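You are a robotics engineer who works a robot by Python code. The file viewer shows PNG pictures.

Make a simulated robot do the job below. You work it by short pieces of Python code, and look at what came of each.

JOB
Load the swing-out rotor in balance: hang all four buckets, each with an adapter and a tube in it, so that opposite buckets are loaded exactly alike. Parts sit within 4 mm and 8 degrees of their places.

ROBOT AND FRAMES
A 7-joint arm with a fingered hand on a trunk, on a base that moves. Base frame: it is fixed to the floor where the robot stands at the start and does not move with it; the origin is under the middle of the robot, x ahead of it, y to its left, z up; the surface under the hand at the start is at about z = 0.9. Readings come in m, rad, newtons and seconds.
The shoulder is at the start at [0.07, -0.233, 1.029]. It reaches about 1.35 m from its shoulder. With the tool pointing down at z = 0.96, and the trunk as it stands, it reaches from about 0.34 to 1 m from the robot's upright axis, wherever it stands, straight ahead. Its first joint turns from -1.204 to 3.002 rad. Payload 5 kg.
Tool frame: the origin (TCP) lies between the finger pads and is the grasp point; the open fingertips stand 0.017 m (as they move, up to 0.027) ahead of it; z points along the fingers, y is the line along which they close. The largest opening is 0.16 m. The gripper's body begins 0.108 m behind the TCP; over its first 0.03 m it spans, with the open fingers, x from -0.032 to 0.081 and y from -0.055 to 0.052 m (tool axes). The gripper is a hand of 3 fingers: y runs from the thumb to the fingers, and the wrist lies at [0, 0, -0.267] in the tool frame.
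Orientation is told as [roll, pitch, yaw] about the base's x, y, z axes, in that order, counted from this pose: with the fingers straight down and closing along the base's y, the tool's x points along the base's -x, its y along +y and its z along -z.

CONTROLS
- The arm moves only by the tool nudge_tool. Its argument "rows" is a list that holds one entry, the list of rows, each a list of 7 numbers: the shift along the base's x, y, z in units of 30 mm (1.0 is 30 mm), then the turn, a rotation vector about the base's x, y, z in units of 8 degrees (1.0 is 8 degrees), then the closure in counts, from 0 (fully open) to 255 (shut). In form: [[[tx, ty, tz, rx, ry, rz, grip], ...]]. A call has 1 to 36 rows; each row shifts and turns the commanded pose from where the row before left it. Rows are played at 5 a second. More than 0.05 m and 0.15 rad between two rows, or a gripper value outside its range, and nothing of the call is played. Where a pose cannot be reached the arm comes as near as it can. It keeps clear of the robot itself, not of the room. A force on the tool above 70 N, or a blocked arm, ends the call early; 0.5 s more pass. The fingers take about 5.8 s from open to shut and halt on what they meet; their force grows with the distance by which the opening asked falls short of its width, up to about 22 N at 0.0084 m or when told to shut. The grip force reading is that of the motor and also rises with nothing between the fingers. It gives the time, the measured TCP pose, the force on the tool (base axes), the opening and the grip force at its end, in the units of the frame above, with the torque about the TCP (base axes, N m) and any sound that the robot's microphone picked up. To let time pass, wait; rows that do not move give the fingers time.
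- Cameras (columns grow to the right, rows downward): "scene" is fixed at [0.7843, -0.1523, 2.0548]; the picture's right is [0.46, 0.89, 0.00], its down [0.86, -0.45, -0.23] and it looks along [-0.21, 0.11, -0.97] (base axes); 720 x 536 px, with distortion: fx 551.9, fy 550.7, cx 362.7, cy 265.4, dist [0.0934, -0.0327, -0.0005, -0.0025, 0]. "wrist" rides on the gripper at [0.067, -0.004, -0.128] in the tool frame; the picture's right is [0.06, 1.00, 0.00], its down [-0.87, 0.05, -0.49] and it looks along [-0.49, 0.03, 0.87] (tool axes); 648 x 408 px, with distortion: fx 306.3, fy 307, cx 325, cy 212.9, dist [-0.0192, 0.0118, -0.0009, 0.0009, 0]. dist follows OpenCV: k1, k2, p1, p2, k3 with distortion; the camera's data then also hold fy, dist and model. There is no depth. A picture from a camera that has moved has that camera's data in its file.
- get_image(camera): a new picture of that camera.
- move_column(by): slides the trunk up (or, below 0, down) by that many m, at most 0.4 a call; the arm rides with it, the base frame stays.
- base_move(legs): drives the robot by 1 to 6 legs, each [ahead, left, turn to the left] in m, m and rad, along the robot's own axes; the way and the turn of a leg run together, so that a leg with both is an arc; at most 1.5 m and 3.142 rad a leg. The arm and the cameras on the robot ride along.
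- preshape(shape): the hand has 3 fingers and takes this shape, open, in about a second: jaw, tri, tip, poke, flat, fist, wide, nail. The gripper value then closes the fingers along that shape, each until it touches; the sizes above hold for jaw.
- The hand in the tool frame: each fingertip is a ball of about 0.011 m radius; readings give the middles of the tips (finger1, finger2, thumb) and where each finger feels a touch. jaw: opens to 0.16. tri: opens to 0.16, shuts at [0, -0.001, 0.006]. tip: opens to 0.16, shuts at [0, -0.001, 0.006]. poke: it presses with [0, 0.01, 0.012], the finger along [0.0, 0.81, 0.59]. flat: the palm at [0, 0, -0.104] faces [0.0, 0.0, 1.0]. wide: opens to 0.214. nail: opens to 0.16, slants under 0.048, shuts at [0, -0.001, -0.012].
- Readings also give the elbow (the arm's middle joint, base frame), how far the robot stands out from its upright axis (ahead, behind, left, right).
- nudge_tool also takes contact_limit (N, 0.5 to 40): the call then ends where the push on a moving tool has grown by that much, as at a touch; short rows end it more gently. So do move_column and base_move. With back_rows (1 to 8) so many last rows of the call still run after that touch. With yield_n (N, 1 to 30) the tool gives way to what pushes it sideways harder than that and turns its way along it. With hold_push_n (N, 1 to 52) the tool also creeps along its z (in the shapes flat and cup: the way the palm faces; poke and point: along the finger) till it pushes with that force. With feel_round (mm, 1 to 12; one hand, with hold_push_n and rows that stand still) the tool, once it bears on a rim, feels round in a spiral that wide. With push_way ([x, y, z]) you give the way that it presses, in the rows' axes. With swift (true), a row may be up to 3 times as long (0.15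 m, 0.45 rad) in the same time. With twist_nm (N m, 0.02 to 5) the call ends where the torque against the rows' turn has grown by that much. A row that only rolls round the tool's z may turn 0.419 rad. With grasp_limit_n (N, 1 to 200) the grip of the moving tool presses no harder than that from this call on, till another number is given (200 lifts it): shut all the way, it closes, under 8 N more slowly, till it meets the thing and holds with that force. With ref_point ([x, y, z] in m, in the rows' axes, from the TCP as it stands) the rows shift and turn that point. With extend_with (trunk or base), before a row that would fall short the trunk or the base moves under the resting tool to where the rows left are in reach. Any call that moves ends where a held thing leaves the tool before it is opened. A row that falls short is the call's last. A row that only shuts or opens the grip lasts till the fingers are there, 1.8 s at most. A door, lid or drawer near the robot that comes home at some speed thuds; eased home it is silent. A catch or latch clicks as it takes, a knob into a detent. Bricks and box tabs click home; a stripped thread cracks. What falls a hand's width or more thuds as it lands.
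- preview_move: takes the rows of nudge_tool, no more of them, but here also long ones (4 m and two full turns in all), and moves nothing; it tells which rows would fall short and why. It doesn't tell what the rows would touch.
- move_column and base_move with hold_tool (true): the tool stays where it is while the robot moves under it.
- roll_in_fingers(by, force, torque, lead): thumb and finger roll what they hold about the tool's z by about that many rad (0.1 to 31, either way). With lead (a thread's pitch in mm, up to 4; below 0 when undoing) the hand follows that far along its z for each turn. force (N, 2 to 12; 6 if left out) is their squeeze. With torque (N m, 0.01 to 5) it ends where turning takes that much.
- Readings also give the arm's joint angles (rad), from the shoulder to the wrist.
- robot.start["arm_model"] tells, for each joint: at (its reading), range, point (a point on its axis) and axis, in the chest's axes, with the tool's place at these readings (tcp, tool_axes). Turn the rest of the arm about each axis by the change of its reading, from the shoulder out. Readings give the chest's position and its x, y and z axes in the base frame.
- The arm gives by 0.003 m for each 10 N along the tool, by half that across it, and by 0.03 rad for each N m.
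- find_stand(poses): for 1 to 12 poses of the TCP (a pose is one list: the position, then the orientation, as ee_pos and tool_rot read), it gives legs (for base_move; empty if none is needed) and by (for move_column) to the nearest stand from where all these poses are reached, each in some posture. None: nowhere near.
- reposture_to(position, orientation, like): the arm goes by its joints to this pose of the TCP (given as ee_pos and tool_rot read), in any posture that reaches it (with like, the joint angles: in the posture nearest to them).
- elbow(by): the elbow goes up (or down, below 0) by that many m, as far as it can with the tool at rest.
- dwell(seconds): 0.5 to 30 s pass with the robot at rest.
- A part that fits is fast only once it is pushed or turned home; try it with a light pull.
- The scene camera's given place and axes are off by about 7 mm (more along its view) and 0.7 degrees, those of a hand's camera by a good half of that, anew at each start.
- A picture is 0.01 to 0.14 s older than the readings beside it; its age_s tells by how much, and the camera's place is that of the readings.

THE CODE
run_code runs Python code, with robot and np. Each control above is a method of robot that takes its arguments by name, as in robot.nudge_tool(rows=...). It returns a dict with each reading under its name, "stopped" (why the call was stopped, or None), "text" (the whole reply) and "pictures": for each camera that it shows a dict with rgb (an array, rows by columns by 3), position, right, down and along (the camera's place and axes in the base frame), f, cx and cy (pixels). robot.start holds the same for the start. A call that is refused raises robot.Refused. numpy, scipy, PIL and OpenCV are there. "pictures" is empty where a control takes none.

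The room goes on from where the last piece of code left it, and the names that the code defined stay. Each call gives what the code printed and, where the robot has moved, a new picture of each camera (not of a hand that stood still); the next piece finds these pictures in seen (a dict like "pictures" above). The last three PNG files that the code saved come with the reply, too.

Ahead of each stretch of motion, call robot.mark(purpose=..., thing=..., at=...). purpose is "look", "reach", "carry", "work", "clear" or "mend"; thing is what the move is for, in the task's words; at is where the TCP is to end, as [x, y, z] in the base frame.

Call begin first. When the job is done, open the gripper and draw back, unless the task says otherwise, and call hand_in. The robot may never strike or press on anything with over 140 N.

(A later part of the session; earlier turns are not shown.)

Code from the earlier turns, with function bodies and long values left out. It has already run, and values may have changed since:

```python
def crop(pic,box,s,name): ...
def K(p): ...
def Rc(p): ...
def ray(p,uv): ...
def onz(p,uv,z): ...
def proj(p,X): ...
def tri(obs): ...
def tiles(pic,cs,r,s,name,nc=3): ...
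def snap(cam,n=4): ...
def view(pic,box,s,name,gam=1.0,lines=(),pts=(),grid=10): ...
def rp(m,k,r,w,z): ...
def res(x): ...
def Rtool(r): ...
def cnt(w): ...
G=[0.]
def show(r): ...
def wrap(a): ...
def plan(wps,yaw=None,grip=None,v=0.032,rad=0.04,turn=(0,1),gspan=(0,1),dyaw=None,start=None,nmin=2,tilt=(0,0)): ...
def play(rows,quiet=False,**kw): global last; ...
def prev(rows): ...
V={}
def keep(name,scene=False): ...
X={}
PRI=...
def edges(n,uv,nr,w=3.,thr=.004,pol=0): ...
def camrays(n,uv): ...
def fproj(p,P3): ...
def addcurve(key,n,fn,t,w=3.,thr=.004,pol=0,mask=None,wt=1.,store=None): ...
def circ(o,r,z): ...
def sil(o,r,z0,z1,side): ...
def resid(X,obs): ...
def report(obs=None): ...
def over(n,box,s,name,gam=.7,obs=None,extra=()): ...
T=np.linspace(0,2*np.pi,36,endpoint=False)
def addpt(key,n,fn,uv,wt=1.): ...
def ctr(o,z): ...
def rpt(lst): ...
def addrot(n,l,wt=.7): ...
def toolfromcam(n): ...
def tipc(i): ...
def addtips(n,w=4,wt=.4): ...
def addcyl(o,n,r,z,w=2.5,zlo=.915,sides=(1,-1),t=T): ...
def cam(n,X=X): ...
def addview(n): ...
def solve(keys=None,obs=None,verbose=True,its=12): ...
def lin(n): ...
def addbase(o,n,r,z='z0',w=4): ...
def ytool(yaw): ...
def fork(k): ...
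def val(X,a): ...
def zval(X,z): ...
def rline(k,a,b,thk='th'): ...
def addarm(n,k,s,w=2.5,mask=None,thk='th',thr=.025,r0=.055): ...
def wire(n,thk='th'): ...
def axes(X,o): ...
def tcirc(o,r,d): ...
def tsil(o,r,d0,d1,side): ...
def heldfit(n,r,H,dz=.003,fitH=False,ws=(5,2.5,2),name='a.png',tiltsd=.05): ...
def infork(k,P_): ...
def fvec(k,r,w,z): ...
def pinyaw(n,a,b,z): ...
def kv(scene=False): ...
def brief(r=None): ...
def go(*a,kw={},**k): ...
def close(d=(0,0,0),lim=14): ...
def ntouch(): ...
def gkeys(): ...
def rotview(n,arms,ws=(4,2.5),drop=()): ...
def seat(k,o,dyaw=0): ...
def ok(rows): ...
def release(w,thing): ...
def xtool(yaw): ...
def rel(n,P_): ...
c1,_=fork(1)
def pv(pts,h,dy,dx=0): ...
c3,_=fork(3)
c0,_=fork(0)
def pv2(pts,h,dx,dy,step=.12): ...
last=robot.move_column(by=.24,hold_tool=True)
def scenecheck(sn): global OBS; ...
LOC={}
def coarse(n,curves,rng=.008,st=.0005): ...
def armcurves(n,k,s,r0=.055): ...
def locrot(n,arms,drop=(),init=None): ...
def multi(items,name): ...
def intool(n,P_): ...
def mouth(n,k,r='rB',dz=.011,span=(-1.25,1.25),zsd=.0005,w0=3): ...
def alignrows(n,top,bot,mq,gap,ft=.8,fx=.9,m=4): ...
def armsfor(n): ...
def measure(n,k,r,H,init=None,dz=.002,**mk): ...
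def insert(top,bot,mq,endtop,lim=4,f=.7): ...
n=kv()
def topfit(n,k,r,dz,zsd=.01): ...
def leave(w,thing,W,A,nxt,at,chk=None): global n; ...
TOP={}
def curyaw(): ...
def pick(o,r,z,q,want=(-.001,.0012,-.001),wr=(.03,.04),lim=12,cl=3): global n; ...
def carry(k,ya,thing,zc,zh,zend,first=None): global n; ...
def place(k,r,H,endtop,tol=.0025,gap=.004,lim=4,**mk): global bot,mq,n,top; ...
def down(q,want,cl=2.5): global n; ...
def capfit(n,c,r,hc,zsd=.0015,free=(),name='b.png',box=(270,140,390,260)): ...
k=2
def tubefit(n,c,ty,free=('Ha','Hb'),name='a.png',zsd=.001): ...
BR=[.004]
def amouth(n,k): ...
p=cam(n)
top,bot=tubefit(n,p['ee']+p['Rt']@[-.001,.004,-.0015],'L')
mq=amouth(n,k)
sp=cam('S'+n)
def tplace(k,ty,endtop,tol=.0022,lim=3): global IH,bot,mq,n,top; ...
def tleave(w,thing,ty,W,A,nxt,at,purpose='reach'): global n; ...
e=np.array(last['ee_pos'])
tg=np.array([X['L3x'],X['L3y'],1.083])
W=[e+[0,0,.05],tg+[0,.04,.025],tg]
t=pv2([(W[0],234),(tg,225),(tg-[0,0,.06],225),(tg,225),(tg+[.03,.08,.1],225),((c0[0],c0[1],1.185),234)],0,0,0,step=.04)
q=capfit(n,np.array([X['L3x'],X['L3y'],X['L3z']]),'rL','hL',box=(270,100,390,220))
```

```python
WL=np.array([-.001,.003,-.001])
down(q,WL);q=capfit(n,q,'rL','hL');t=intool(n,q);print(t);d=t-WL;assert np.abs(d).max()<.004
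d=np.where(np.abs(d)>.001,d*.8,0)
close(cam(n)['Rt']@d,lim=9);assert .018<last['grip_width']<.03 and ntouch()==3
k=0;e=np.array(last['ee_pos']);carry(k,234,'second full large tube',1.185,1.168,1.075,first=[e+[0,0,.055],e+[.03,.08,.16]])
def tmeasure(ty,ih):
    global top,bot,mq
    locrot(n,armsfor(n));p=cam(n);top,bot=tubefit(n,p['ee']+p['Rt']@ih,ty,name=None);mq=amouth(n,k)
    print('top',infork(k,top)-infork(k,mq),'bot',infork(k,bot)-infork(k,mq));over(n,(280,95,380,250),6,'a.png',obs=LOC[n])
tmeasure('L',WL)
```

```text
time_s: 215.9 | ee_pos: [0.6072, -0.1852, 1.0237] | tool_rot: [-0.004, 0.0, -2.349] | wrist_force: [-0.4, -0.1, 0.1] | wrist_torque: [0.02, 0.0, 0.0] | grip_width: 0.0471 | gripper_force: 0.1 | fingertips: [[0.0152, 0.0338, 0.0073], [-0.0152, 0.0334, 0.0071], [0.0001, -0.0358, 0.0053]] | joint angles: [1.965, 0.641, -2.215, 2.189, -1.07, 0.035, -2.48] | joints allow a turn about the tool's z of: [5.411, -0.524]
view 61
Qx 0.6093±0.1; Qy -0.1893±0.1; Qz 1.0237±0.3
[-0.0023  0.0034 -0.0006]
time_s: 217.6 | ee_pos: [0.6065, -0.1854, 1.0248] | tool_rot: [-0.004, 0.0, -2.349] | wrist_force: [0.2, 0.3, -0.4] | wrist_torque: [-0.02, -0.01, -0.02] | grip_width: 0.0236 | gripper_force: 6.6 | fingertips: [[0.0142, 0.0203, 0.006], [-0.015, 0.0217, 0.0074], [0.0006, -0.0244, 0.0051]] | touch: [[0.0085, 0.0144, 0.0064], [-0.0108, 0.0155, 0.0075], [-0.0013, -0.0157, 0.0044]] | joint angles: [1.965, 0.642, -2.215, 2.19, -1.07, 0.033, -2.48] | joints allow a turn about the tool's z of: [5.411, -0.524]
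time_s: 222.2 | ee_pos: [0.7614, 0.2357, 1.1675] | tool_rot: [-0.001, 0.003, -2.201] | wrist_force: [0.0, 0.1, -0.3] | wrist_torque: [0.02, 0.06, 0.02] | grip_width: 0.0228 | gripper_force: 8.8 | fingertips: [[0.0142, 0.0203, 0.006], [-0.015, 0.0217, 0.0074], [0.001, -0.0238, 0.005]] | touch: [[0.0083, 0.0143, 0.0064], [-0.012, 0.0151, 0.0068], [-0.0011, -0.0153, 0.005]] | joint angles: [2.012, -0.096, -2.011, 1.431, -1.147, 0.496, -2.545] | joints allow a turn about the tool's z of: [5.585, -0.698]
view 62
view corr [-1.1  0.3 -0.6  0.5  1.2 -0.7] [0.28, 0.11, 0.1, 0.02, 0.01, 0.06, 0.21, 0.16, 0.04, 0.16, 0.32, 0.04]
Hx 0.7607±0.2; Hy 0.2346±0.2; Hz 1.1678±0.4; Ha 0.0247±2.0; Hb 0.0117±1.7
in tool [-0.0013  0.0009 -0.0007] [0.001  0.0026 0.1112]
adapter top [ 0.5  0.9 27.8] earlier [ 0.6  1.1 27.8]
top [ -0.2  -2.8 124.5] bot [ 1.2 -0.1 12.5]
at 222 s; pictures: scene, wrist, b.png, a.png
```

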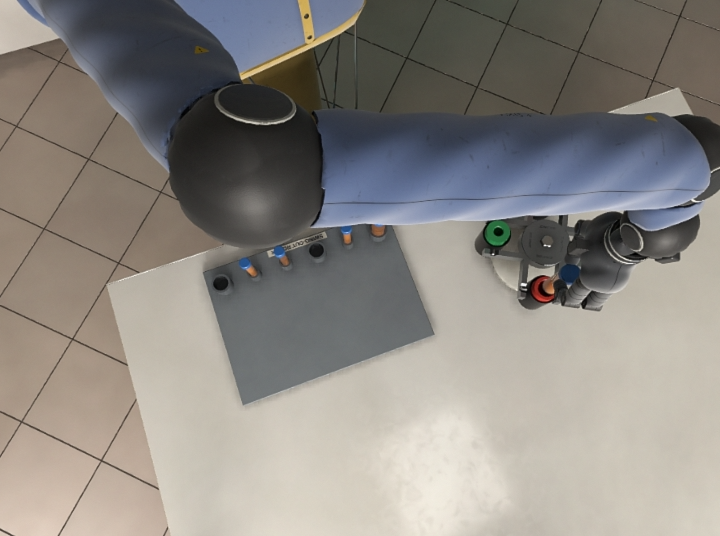

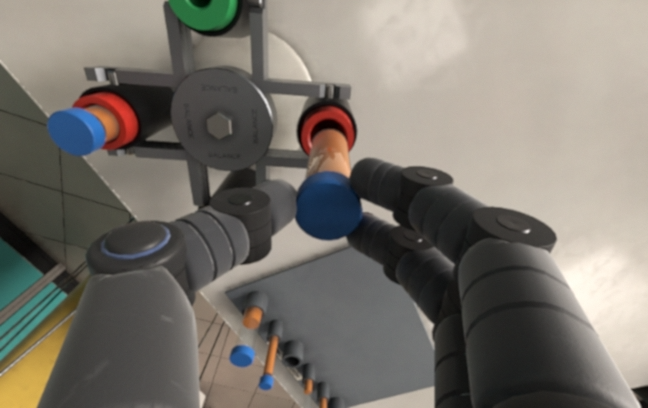

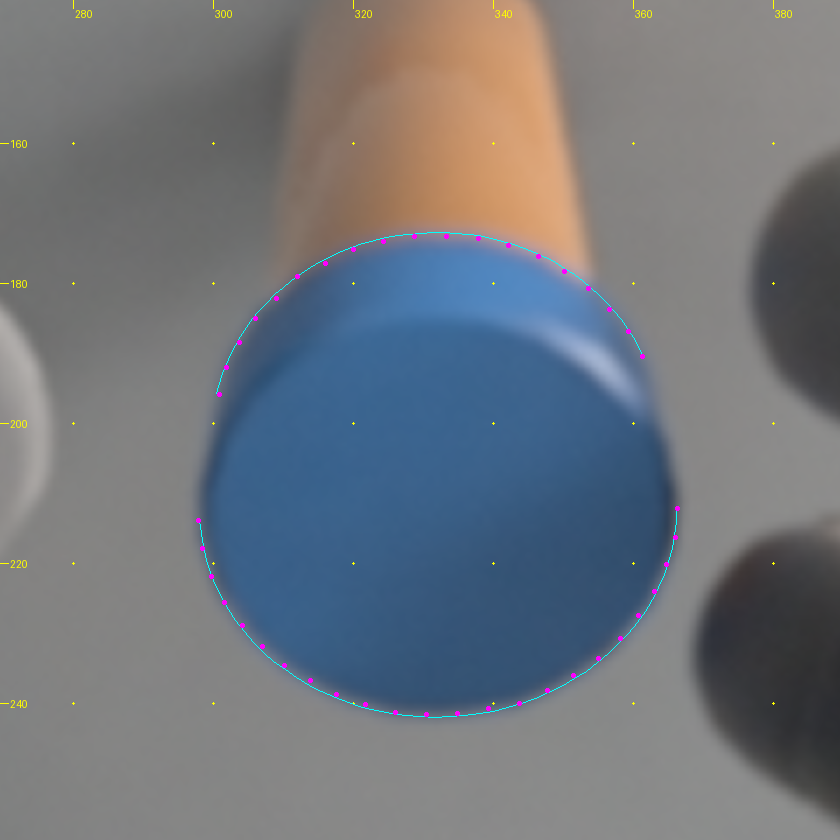

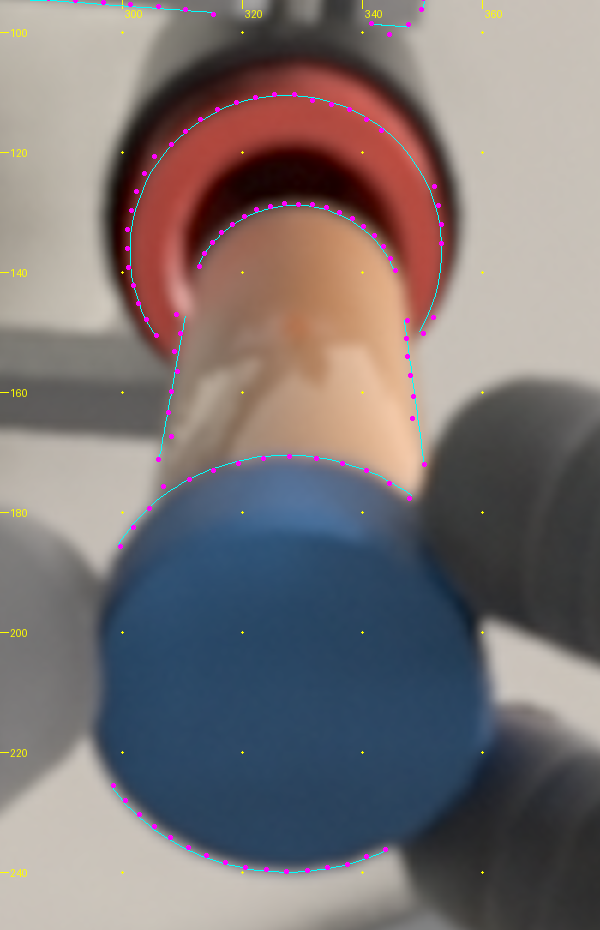

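```python
tplace(k,'L',.027)
e=np.array(last['ee_pos']);s3=np.array([X['s3x'],X['s3y'],1.025]);s1=np.array([X['s1x'],X['s1y'],1.025])
print(pv2([(e+[0,0,.05],234),(s3+[0,0,.06],220),(s3,220),(s3+[0,0,.06],220),(s3+[.06,.04,.16],220),((c1[0],c1[1],1.185),144),((c1[0],c1[1],1.07),144)],0,0,0,step=.04))
for h in(0,-.1,-.15,-.2,-.25,-.3):
    print(h,pv2([((c1[0],c1[1],1.12+h),144),((.58,-.05,1.11),130),(s1+[0,0,.06],120),(s1,120),(s1+[0,0,.06],120),(s1+[.08,.05,.15],120),((c3[0],c3[1],1.185),144),((c3[0],c3[1],1.07),144)],h,0,0,step=.07))
```

```text
time_s: 223.3 | ee_pos: [0.7626, 0.2377, 1.1586] | tool_rot: [-0.012, -0.019, -2.201] | wrist_force: [0.7, -0.2, -0.2] | wrist_torque: [-0.02, 0.01, 0.03] | grip_width: 0.0228 | gripper_force: 9.0 | fingertips: [[0.0142, 0.0203, 0.006], [-0.015, 0.0217, 0.0074], [0.001, -0.0238, 0.005]] | touch: [[0.0087, 0.0145, 0.0056], [-0.0115, 0.0147, 0.0066], [-0.0007, -0.0156, 0.0048]] | joint angles: [2.0, -0.112, -2.023, 1.403, -1.154, 0.518, -2.56] | joints allow a turn about the tool's z of: [5.585, -0.698]
view 63
view corr [-1.7  1.1  0.2  0.7  1.3 -1.5] [0.24, 0.15, 0.21, 0.03, 0.42, 0.1, 0.15, 0.13, 0.09, 0.14, 0.22, 0.12]
Hx 0.7619±0.2; Hy 0.2364±0.2; Hz 1.1591±0.4; Ha 0.0044±2.0; Hb -0.0009±1.7
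in tool [-0.0013  0.0009 -0.0008] [0.0011 0.0028 0.1111]
adapter top [ 0.5  1.1 27.8] earlier [ 0.6  1.1 27.8]
top [ -0.3  -0.7 115.8] bot [ 0.1 -0.5  3.8]
time_s: 228.0 | ee_pos: [0.7632, 0.2372, 1.074] | tool_rot: [-0.011, -0.018, -2.201] | wrist_force: [-0.2, -0.2, -0.9] | wrist_torque: [-0.01, -0.01, 0.01] | grip_width: 0.0234 | gripper_force: 9.1 | fingertips: [[0.0142, 0.0203, 0.006], [-0.015, 0.0217, 0.0074], [0.001, -0.0238, 0.005]] | touch: [[0.0092, 0.014, 0.006], [-0.011, 0.015, 0.0069], [-0.0012, -0.0148, 0.0048]] | joint angles: [1.904, -0.127, -2.068, 1.396, -1.098, 0.431, -2.543] | joints allow a turn about the tool's z of: [5.585, -0.698] | stopped in row 21: the force on the tool changed by as much as was asked; the commanded pose now lies on the row's line, as far along as the tool got
went 0.08460000000000001 of 0.0887703818950262 22
view 64
view corr [-0.8  1.  -0.7  0.2  1.3 -1.8] [0.18, 0.23, 0.08, 0.04, 0.16, 0.08, 0.07, 0.13, 0.04, 0.19]
top now [ 0.1  1.8 58.6]
[0](row 1: the arm would meet the robot's body; 
0 [0, 2, 3, 4](row 1: the arm would meet the robot's body; 
-0.1 [0, 2, 3, 4](row 1: the arm would meet the robot's body; 
-0.15 [0, 2, 3, 4](row 1: the arm would meet the robot's body; 
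-0.2 [0, 3, 4](row 1: the arm would meet the robot's body; 
-0.25 [0, 3](row 1: the arm would meet the robot's body; 
-0.3 [0](row 1: the arm would meet the robot's body;
at 228 s; pictures: scene, wrist, a.png
```

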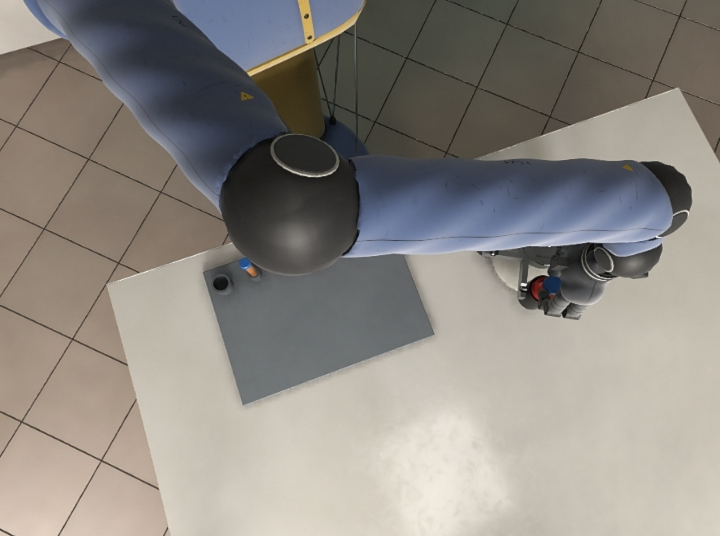

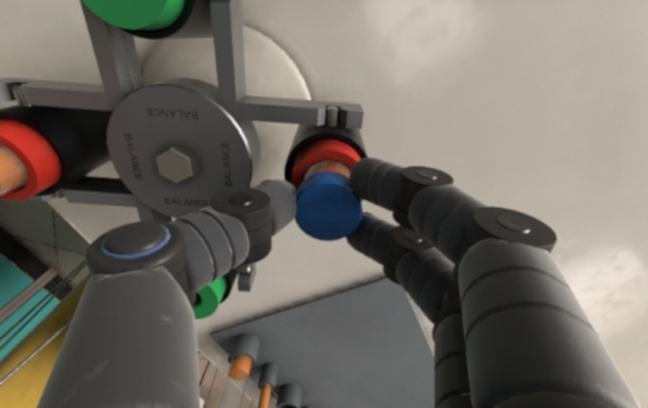

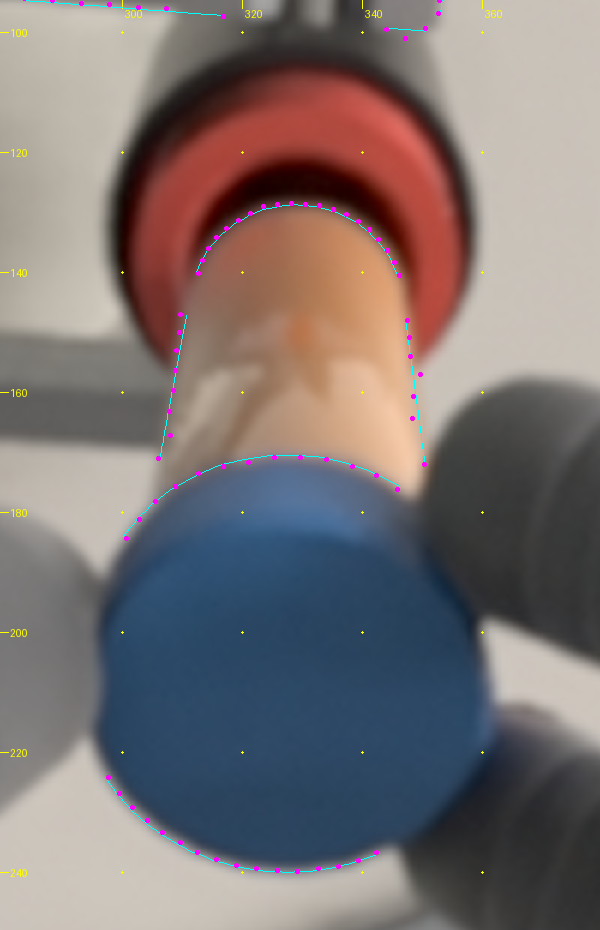

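```python
tg=s3+[0,0,.056]
W=[e+[0,0,.05],tg+[.028,.028,.025],tg]
tleave(.035,'second full large tube','L',W,dict(yaw=222,turn=(.3,1),grip=cnt(.033),gspan=(.3,1),v=.034,rad=.025),'first full small tube',s3)
q=capfit(n,s3,'rS','hS',zsd=.0007,free=('rS','hS'),box=(270,100,390,220))
```

```text
time_s: 229.3 | ee_pos: [0.7631, 0.2373, 1.0741] | tool_rot: [-0.011, -0.018, -2.201] | wrist_force: [0.1, -0.1, -0.4] | mean force: [-0.03, 0.03, 0.03] | wrist_torque: [-0.01, 0.0, 0.01] | grip_width: 0.0334 | gripper_force: 0.2 | fingertips: [[0.0146, 0.0278, 0.0057], [-0.0148, 0.0281, 0.007], [-0.0005, -0.03, 0.0052]] | joint angles: [1.904, -0.127, -2.068, 1.396, -1.098, 0.431, -2.545] | joints allow a turn about the tool's z of: [5.585, -0.698]
view 65
view corr [-1.1  1.1 -0.5  0.   1.4 -1.8] [0.21, 0.21, 0.19, 0.09, 0.17, 0.08, 0.08, 0.09, 0.09, 0.05]
Qx 0.7629±0.1; Qy 0.2359±0.2; Qz 1.0746±0.3
cap [ 1.3  0.5 59. ]
time_s: 233.2 | ee_pos: [0.4853, -0.0353, 1.0804] | tool_rot: [0.0, 0.0, -2.409] | wrist_force: [-0.4, -1.9, -0.1] | wrist_torque: [0.01, -0.05, -0.01] | grip_width: 0.0329 | gripper_force: 0.0 | fingertips: [[0.0146, 0.0278, 0.0057], [-0.0145, 0.027, 0.0063], [-0.0008, -0.0292, 0.0055]] | joint angles: [1.981, 0.37, -2.009, 2.389, -1.108, 0.061, -1.925] | joints allow a turn about the tool's z of: [4.887, -1.047]
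view 66
Qx 0.4842±0.2; Qy -0.0371±0.2; Qz 1.0250±0.7; rS 0.0098±0.1; hS 0.0135±1.1
at 233 s; pictures: scene, wrist, a.png, b.png
```

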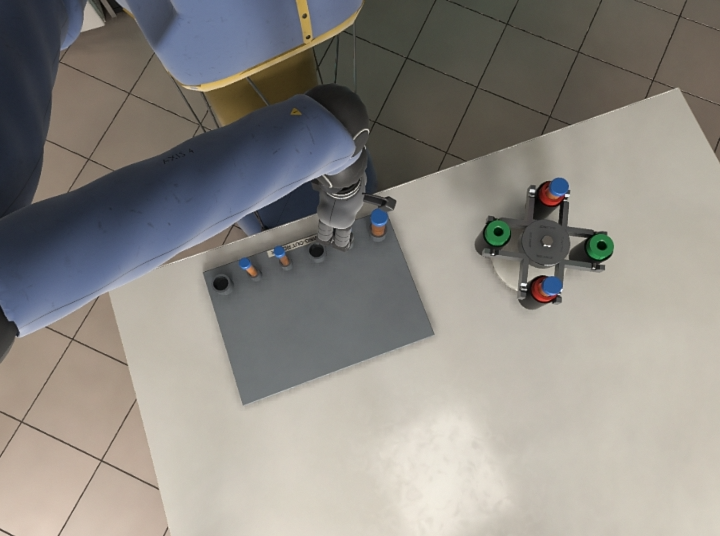

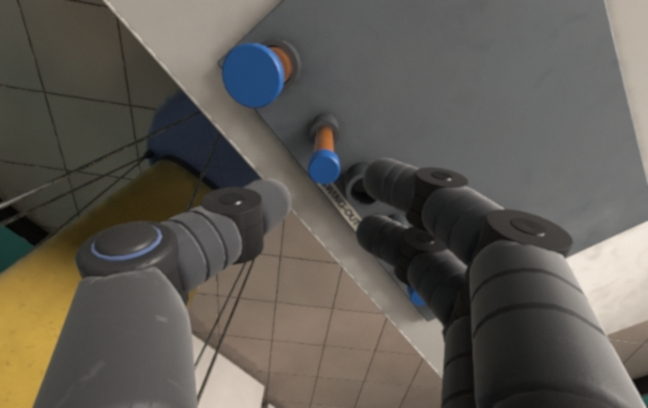

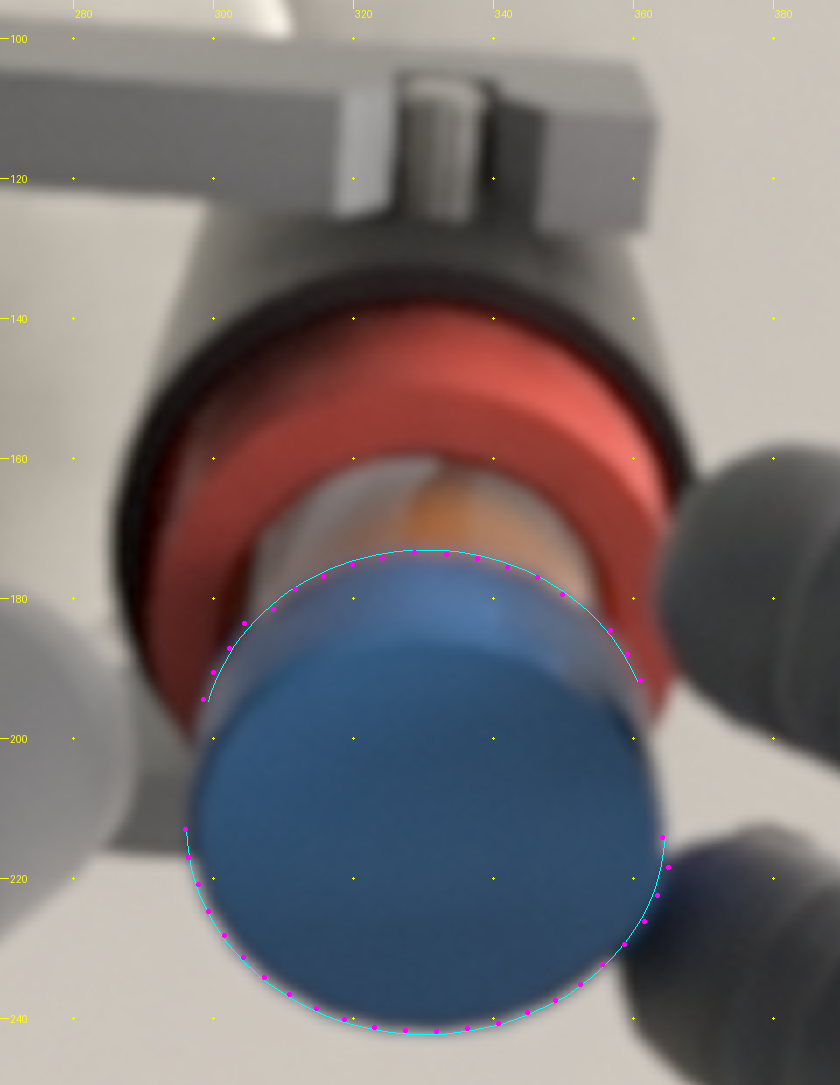

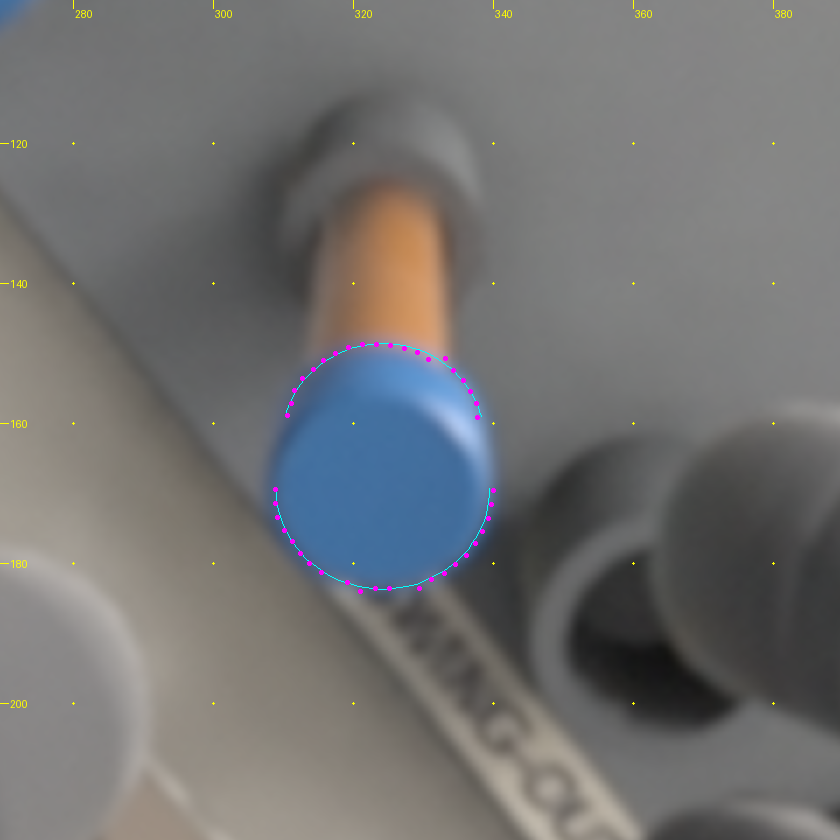

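```python
WS=np.array([-.001,.0038,-.001])
down(q,WS);nS=n;q=capfit(n,q,'rS','hS',zsd=.001);t=intool(n,q);print(t);d=t-WS;assert np.abs(d).max()<.004
d=np.where(np.abs(d)>.001,d*.8,0)
close(cam(n)['Rt']@d,lim=6);nG=kv()
multi([(nS,(280,100,380,250),6,.7),(nG,(280,100,380,250),6,.7)],'a.png')
```

```text
time_s: 235.8 | ee_pos: [0.4821, -0.0325, 1.0242] | tool_rot: [0.0, -0.002, -2.409] | wrist_force: [-0.6, -0.3, -1.1] | wrist_torque: [-0.03, -0.01, -0.02] | grip_width: 0.0329 | gripper_force: 0.1 | fingertips: [[0.0146, 0.0278, 0.0057], [-0.0145, 0.027, 0.0063], [-0.0008, -0.0292, 0.0055]] | joint angles: [1.894, 0.339, -2.066, 2.363, -1.091, -0.047, -1.937] | joints allow a turn about the tool's z of: [4.887, -1.047]
view 67
Qx 0.4831±0.2; Qy -0.0360±0.2; Qz 1.0253±0.5
[-0.0008  0.0026 -0.0014]
time_s: 237.7 | ee_pos: [0.4818, -0.032, 1.0243] | tool_rot: [0.0, 0.0, -2.409] | wrist_force: [-0.4, 0.4, 0.0] | wrist_torque: [-0.01, 0.0, -0.02] | grip_width: 0.0091 | gripper_force: 6.6 | fingertips: [[0.0155, 0.0139, 0.0063], [-0.0148, 0.017, 0.0056], [0.0, -0.0149, 0.0052]] | touch: [[0.0078, 0.0097, 0.0058], [-0.0093, 0.0112, 0.0061], [-0.0004, -0.0059, 0.0056]] | joint angles: [1.894, 0.337, -2.065, 2.363, -1.091, -0.047, -1.936] | joints allow a turn about the tool's z of: [4.887, -1.047]
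view 68
at 238 s; pictures: scene, wrist, b.png, a.png
```

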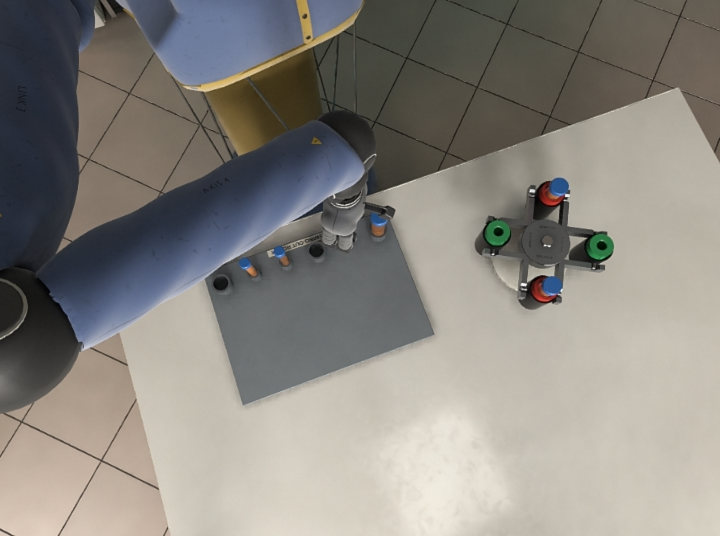

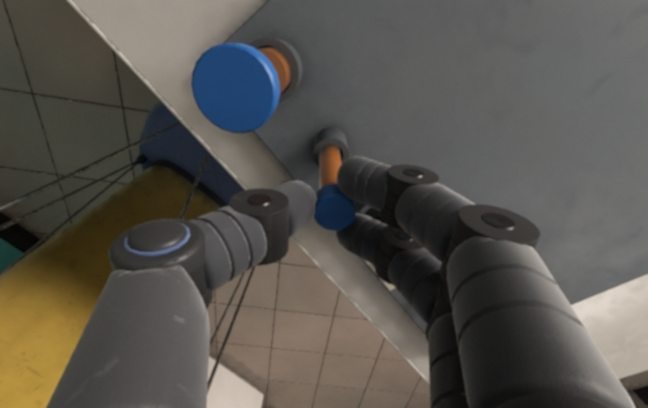

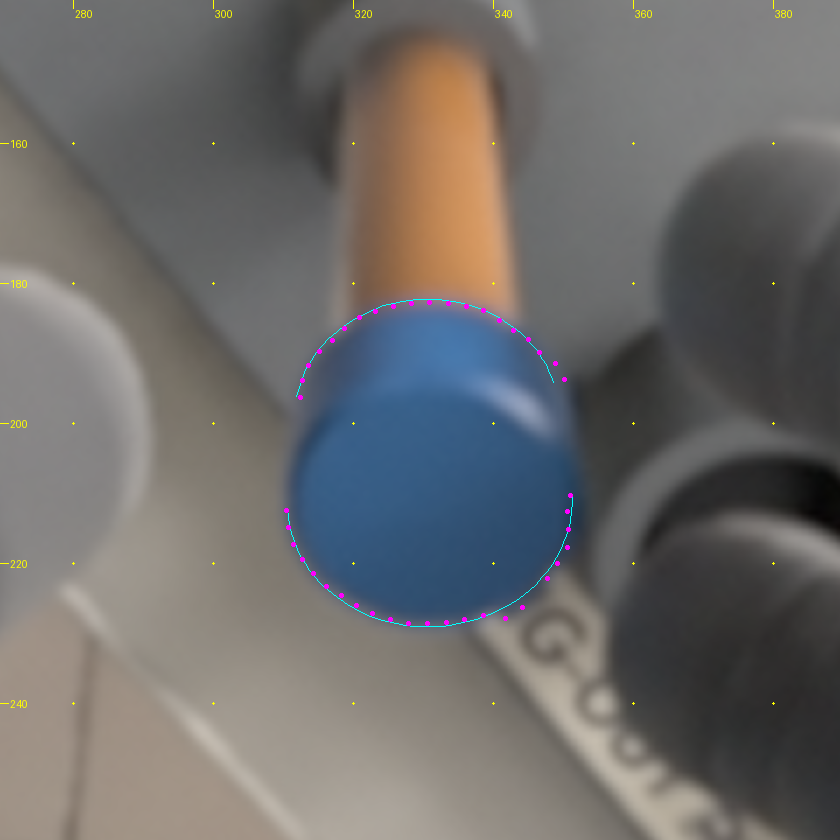

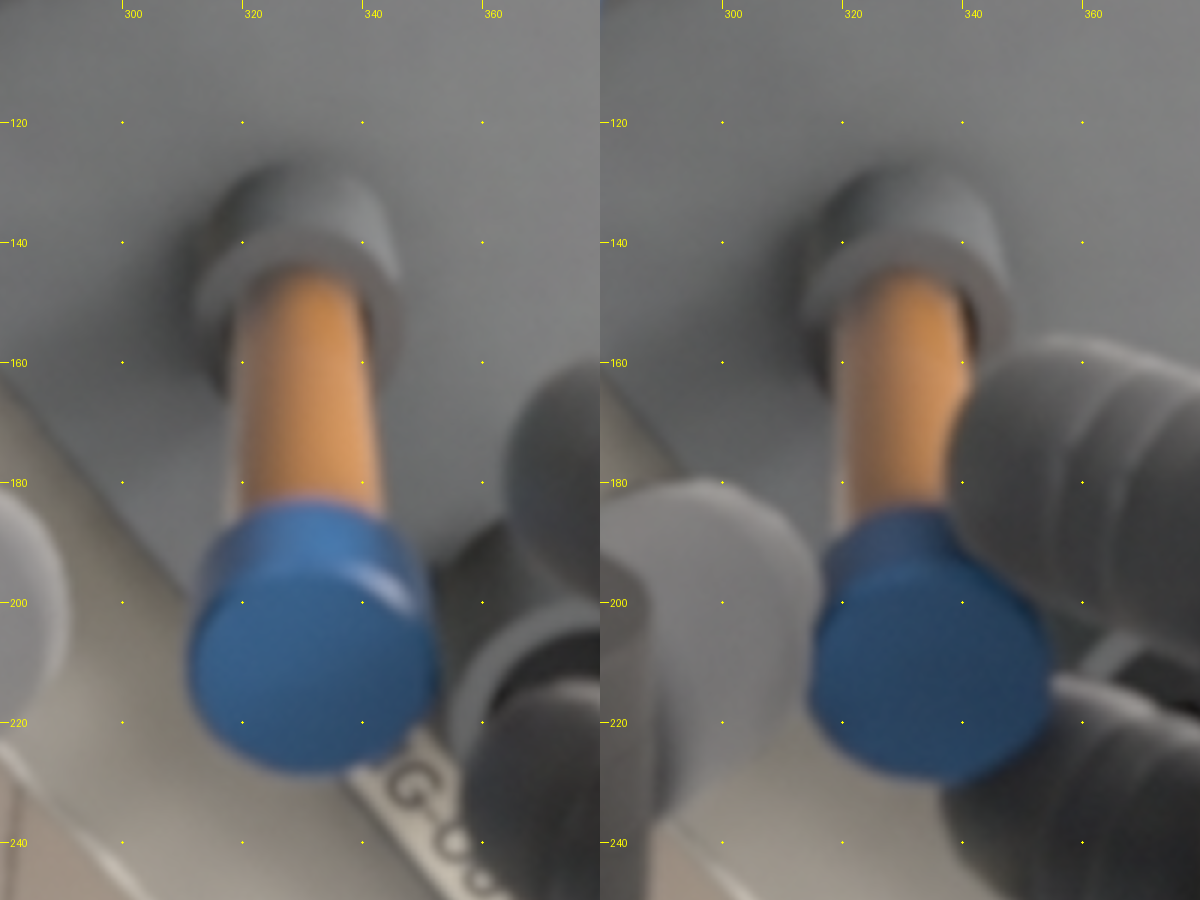

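```python
k=1;e=np.array(last['ee_pos']);carry(k,144,'first full small tube',1.19,1.168,1.075,first=[e+[0,0,.105],e+[.06,.035,.166]])
X.update(rTS=.0074,HTS=.100);BR[0]=.007
tmeasure('S',WS)
sp=cam('S'+n);view(V['S'+n],(575,195,655,275),10,'c.png',.8,lines=[fproj(sp,f(X,sp,t)) for f,t in[(tcirc('H','rS',0),T),(tcirc('H','rTS','HTS'),T),(circ('Q','rA','Qz'),T)]])
view(V[n],(295,100,365,170),12,'b.png',.8)
```

```text
time_s: 243.4 | ee_pos: [0.7427, 0.3693, 1.1695] | tool_rot: [0.004, 0.003, 2.512] | wrist_force: [1.4, 0.3, -0.5] | wrist_torque: [-0.01, 0.0, -0.03] | grip_width: 0.0091 | gripper_force: 6.0 | fingertips: [[0.0155, 0.0139, 0.0063], [-0.0148, 0.017, 0.0056], [0.0, -0.0149, 0.0052]] | touch: [[0.0081, 0.0087, 0.006], [-0.0092, 0.0108, 0.0062], [-0.0001, -0.0055, 0.0056]] | joint angles: [1.955, -0.325, -1.943, 1.154, -1.262, 0.525, -1.019] | joints allow a turn about the tool's z of: [4.014, -0.873]
view 69
view corr [-1.9  2.8  0.  -0.4  1.4 -1.6] [0.09, 0.22, 0.07, 0.06, 0.12, 0.02, 0.11, 0.07, 0.02, 0.07, 0.02]
Hx 0.7370±0.3; Hy 0.3687±0.3; Hz 1.1687±0.6; Ha 0.0189±2.1; Hb -0.0046±2.4
in tool [-0.0019  0.004  -0.0004] [-0.0001  0.0027  0.1115]
adapter top [-0.7  0.5 27.8] earlier [-0.7  0.3 27.8]
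top [ -1.9   2.5 125.3] bot [-1.   0.5 13.3]
at 243 s; pictures: scene, wrist, a.png, c.png, b.png
```

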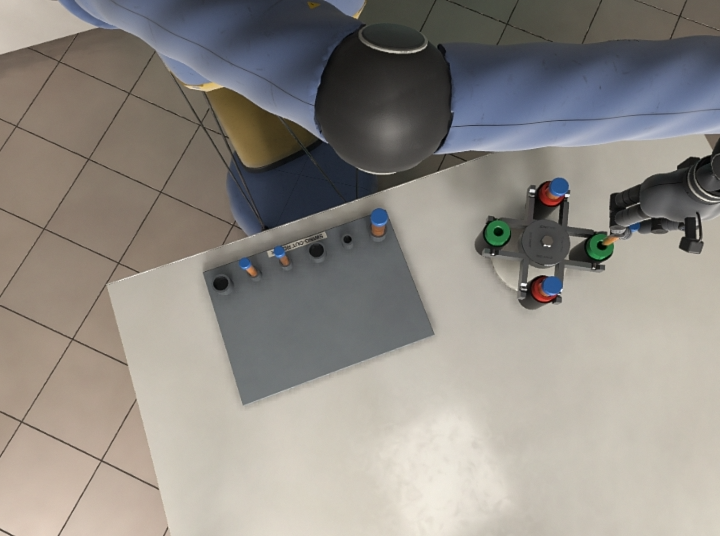

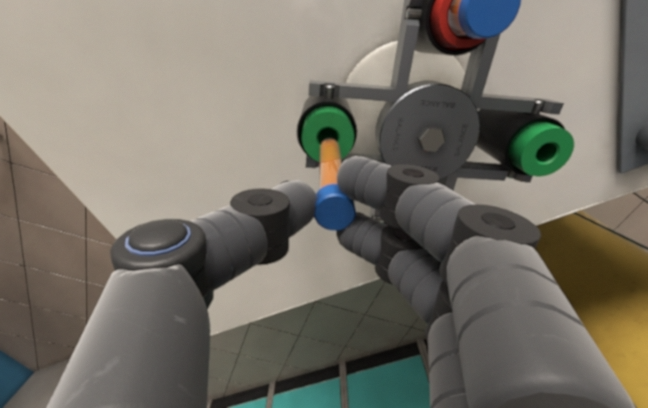

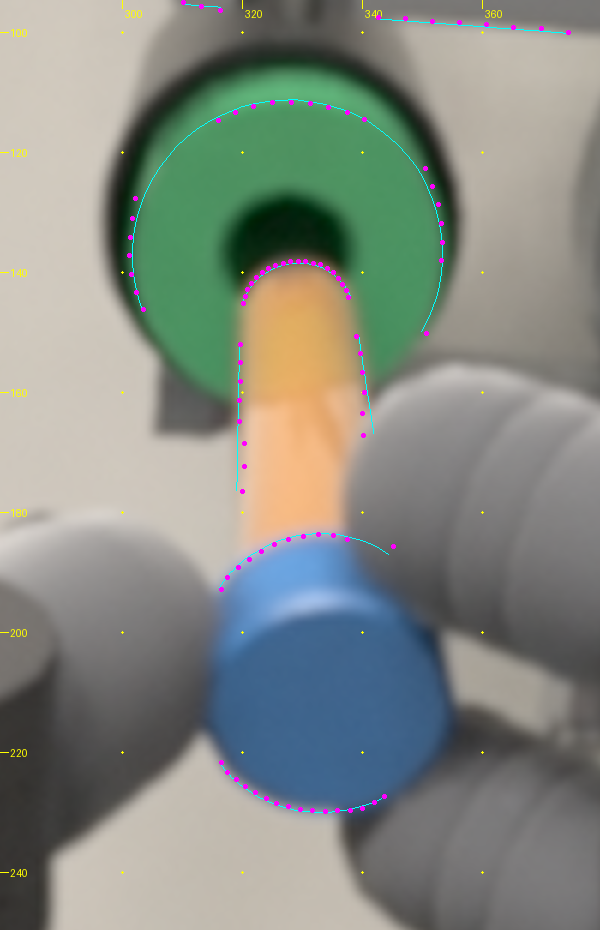

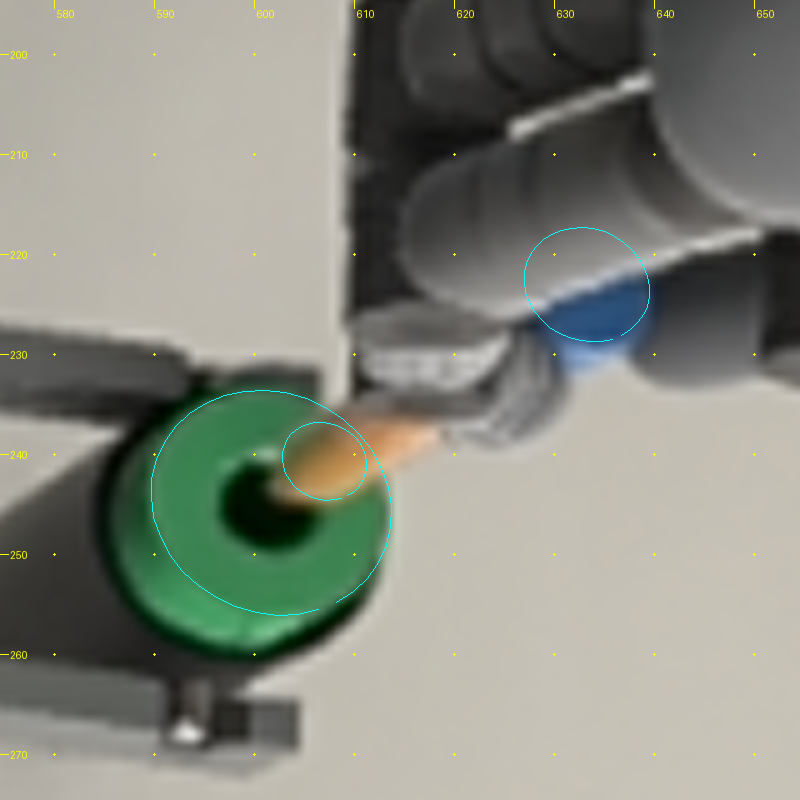

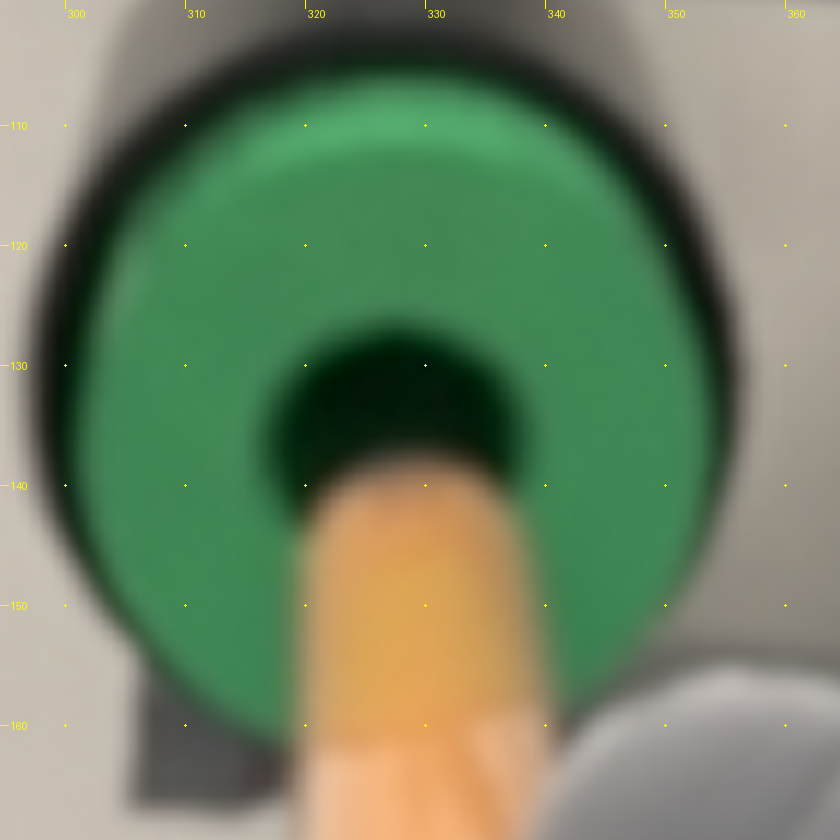

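```python
tplace(k,'S',.024,lim=2.5)
```

```text
time_s: 244.6 | ee_pos: [0.7456, 0.3683, 1.1574] | tool_rot: [0.01, -0.016, 2.512] | wrist_force: [-0.3, -0.4, -1.2] | wrist_torque: [-0.05, -0.03, -0.01] | grip_width: 0.0091 | gripper_force: 5.8 | fingertips: [[0.0155, 0.0139, 0.0063], [-0.0148, 0.017, 0.0056], [0.0, -0.0149, 0.0052]] | touch: [[0.0086, 0.0089, 0.0052], [-0.0096, 0.0108, 0.0071], [0.0002, -0.0057, 0.0049]] | joint angles: [1.937, -0.326, -1.951, 1.136, -1.255, 0.534, -1.033] | joints allow a turn about the tool's z of: [4.014, -0.873]
view 70
view corr [-1.7  1.7 -0.2 -0.5  1.3 -1.3] [0.21, 0.08, 0.24, 0.05, 0.03, 0.07, 0.03, 0.08, 0.11, 0.14, 0.07, 0.06]
Hx 0.7399±0.3; Hy 0.3683±0.3; Hz 1.1573±0.6; Ha 0.0008±2.1; Hb -0.0005±2.3
in tool [-0.0022  0.004   0.0001] [-0.0001  0.0027  0.112 ]
adapter top [-0.7  0.5 27.8] earlier [-0.7  0.3 27.8]
top [ -0.4  -0.1 114. ] bot [-0.4 -0.2  2. ]
time_s: 249.3 | ee_pos: [0.7448, 0.3684, 1.0734] | tool_rot: [0.01, -0.016, 2.512] | wrist_force: [-0.3, 0.2, 0.6] | wrist_torque: [0.01, 0.0, 0.0] | grip_width: 0.0097 | gripper_force: 5.7 | fingertips: [[0.0155, 0.0139, 0.0063], [-0.0148, 0.017, 0.0056], [0.0, -0.0149, 0.0052]] | touch: [[0.0078, 0.01, 0.006], [-0.0083, 0.0111, 0.0066], [0.0002, -0.0054, 0.0054]] | joint angles: [1.836, -0.333, -1.995, 1.136, -1.199, 0.452, -1.012] | joints allow a turn about the tool's z of: [4.189, -0.873] | stopped in row 21: the force on the tool changed by as much as was asked; the commanded pose now lies on the row's line, as far along as the tool got
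went 0.08400000000000007 of 0.08998200696668548 22
view 71
view corr [-1.3  1.5  0.1 -0.2  1.7  0.1] [0.28, 0.11, 0.05, 0.14, 0.07, 0.08, 0.06, 0.09, 0.25, 0.16]
top now [-1.7  0.6 57.6]
at 249 s; pictures: scene, wrist, a.png
```

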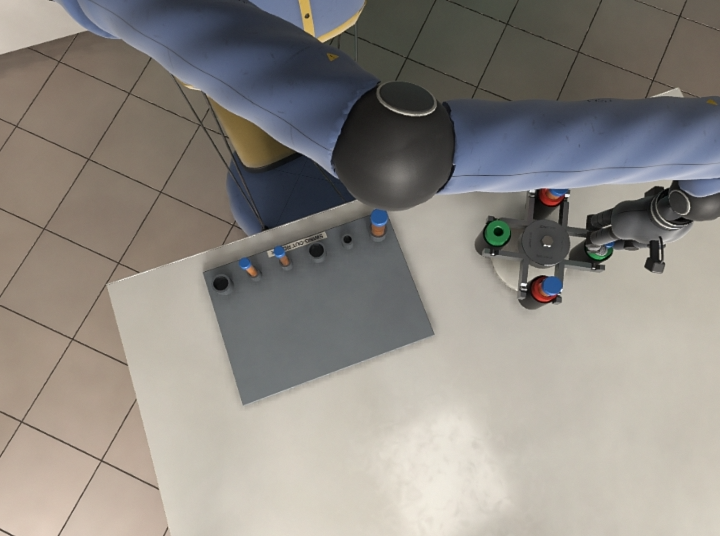

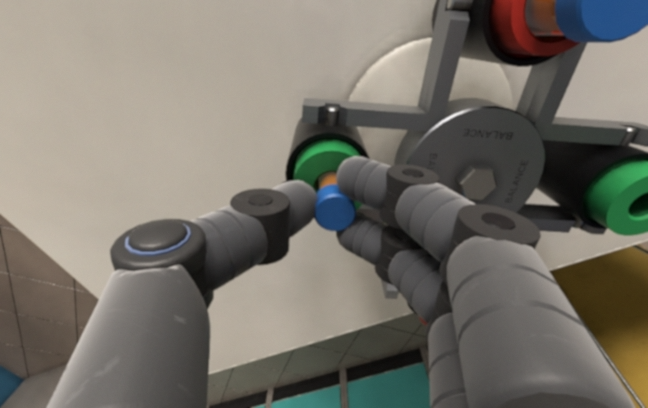

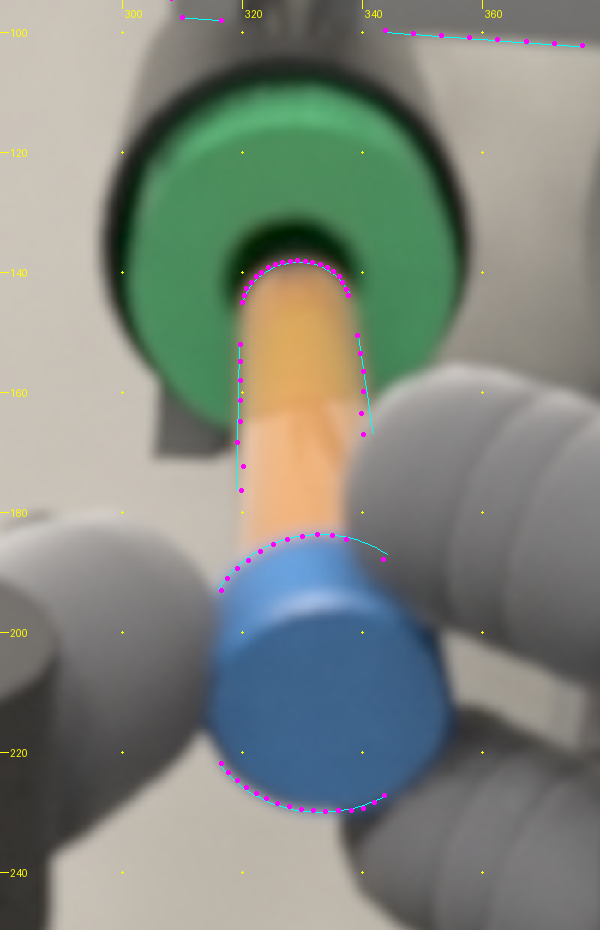

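```python
e=np.array(last['ee_pos'])
print(onz(cam('29'),[(250,368),(450,355)],0),onz(cam('23'),[(205,335),(325,375),(400,400)],0),onz(cam('S0'),[(105,25),(5,52)],0))
for h,dx in((-.28,0),(-.32,0),(-.36,0),(-.4,0),(0,-.08),(0,-.11),(0,-.14)):
    off=np.array([dx,0,h])
    print(h,dx,pv2([(e+[0,0,.005]+off,144),(e+[0,0,.05]+off,144),(np.array([.57,-.02,1.12])+off,130),((.57,-.02,1.12),130),(s1+[0,0,.06],120),(s1,120),(s1+[0,0,.105],120),(s1+[.06,.05,.165],120),((c3[0],c3[1],1.19),144),((c3[0],c3[1],1.07),144),((c3[0],c3[1],1.15),144),((.6,.0,1.2),144)],h,dx,0,step=.08))
```

```text
[[-0.9775  0.8674  0.    ]
 [-1.1914 -0.362   0.    ]] [[-1.0498 -0.3474  0.    ]
 [-1.1327 -1.1307  0.    ]
 [-1.1978 -1.7109  0.    ]] [[-1.0322 -0.3993  0.    ]
 [-1.0881 -0.7951  0.    ]]
-0.28 0 OK
-0.32 0 OK
-0.36 0 OK
-0.4 0 OK
0 -0.08 OK
0 -0.11 OK
0 -0.14 OK
at 249 s; pictures: scene, wrist
```

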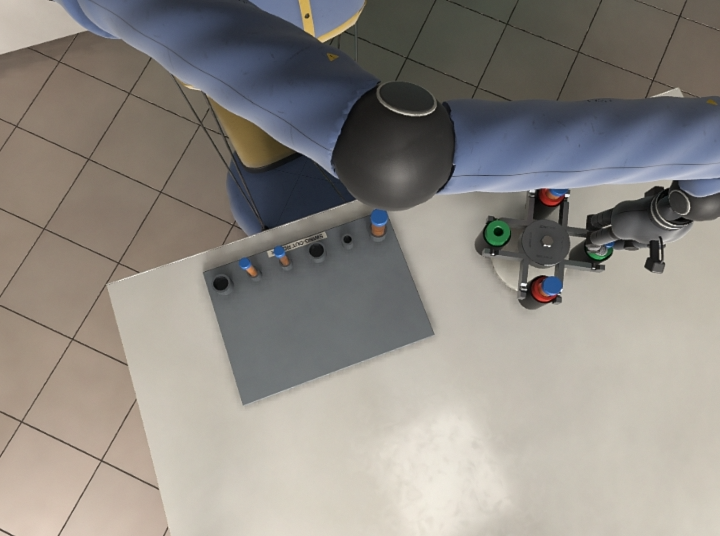

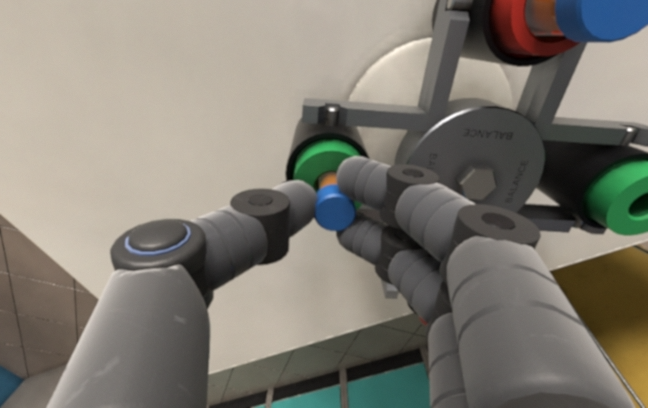

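```python
tg=s1+[.11,0,.058]
W=[e+[0,0,.055],[.665,.10,1.122],tg]
tleave(.024,'first full small tube','S',W,dict(yaw=120,turn=(.4,1),grip=cnt(.033),gspan=(.3,1),v=.036,rad=.025),'second full small tube',s1)
assert not last['stopped'] and last['ee_pos'][2]>1.075
last=robot.base_move(legs=[[-.11,0,0]]);print(last['text']);n=kv(True)
q=capfit(n,s1,'rS','hS',zsd=.001,box=(270,100,390,220));print(intool(n,q))
```

```text
time_s: 250.5 | ee_pos: [0.7447, 0.3684, 1.0734] | tool_rot: [0.01, -0.016, 2.512] | wrist_force: [0.1, -1.4, -0.6] | mean force: [-0.09, 0.21, 0.06] | wrist_torque: [-0.03, 0.01, -0.05] | grip_width: 0.0226 | gripper_force: 0.1 | fingertips: [[0.0146, 0.0211, 0.0073], [-0.0152, 0.0233, 0.0062], [-0.0005, -0.0238, 0.0054]] | joint angles: [1.836, -0.333, -1.995, 1.136, -1.199, 0.452, -1.012] | joints allow a turn about the tool's z of: [4.189, -0.873]
view 72
view corr [-1.3  1.5  0.3  0.1  2.   0.4] [0.18, 0.09, 0.1, 0.09, 0.08, 0.12, 0.04, 0.09, 0.16, 0.2]
Qx 0.7394±0.3; Qy 0.3691±0.2; Qz 1.0751±0.5
cap [-0.7  1.2 59.6]
time_s: 256.7 | ee_pos: [0.5673, -0.2386, 1.0839] | tool_rot: [-0.001, 0.002, 2.098] | wrist_force: [0.1, -0.1, 0.2] | wrist_torque: [-0.03, 0.02, 0.02] | grip_width: 0.0303 | gripper_force: 0.1 | fingertips: [[0.0152, 0.0275, 0.0066], [-0.0145, 0.027, 0.0066], [0.0003, -0.0283, 0.0052]] | joint angles: [1.993, 0.82, -2.077, 2.306, -1.246, 0.082, -0.67] | joints allow a turn about the tool's z of: [3.665, -2.269]
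view 73
time_s: 258.3
ee_pos: [0.4571, -0.2394, 1.0844]
tool_rot: [-0.002, 0.003, 2.098]
wrist_force: [0.3, -1.3, 0.3]
wrist_torque: [0.0, -0.02, 0.03]
grip_width: 0.0303
gripper_force: 0.1
shape: jaw
fingertips: [[0.0152, 0.0275, 0.0066], [-0.0145, 0.027, 0.0066], [0.0003, -0.0283, 0.0052]]
joint angles: [1.993, 0.822, -2.077, 2.309, -1.246, 0.08, -0.668]
elbow: [0.3403, -0.6229, 1.5792]
trunk travel left (down, up): [-0.821, 0.119]
robot x, y, heading: [-0.1089, -0.0003, -0.002]
stands out: [0.642, 0.28, 0.28, 0.723]
chest position: [-0.1059, -0.0051, 1.4309]
chest axes: [[1.0, -0.0001, -0.0025], [0.0001, 1.0, 0.0043], [0.0025, -0.0043, 1.0]]
view 74
Qx 0.4566±0.2; Qy -0.2377±0.2; Qz 1.0269±0.8
[-0.0011 -0.0005  0.0582]
at 258 s; pictures: scene, wrist, a.png, b.png
```

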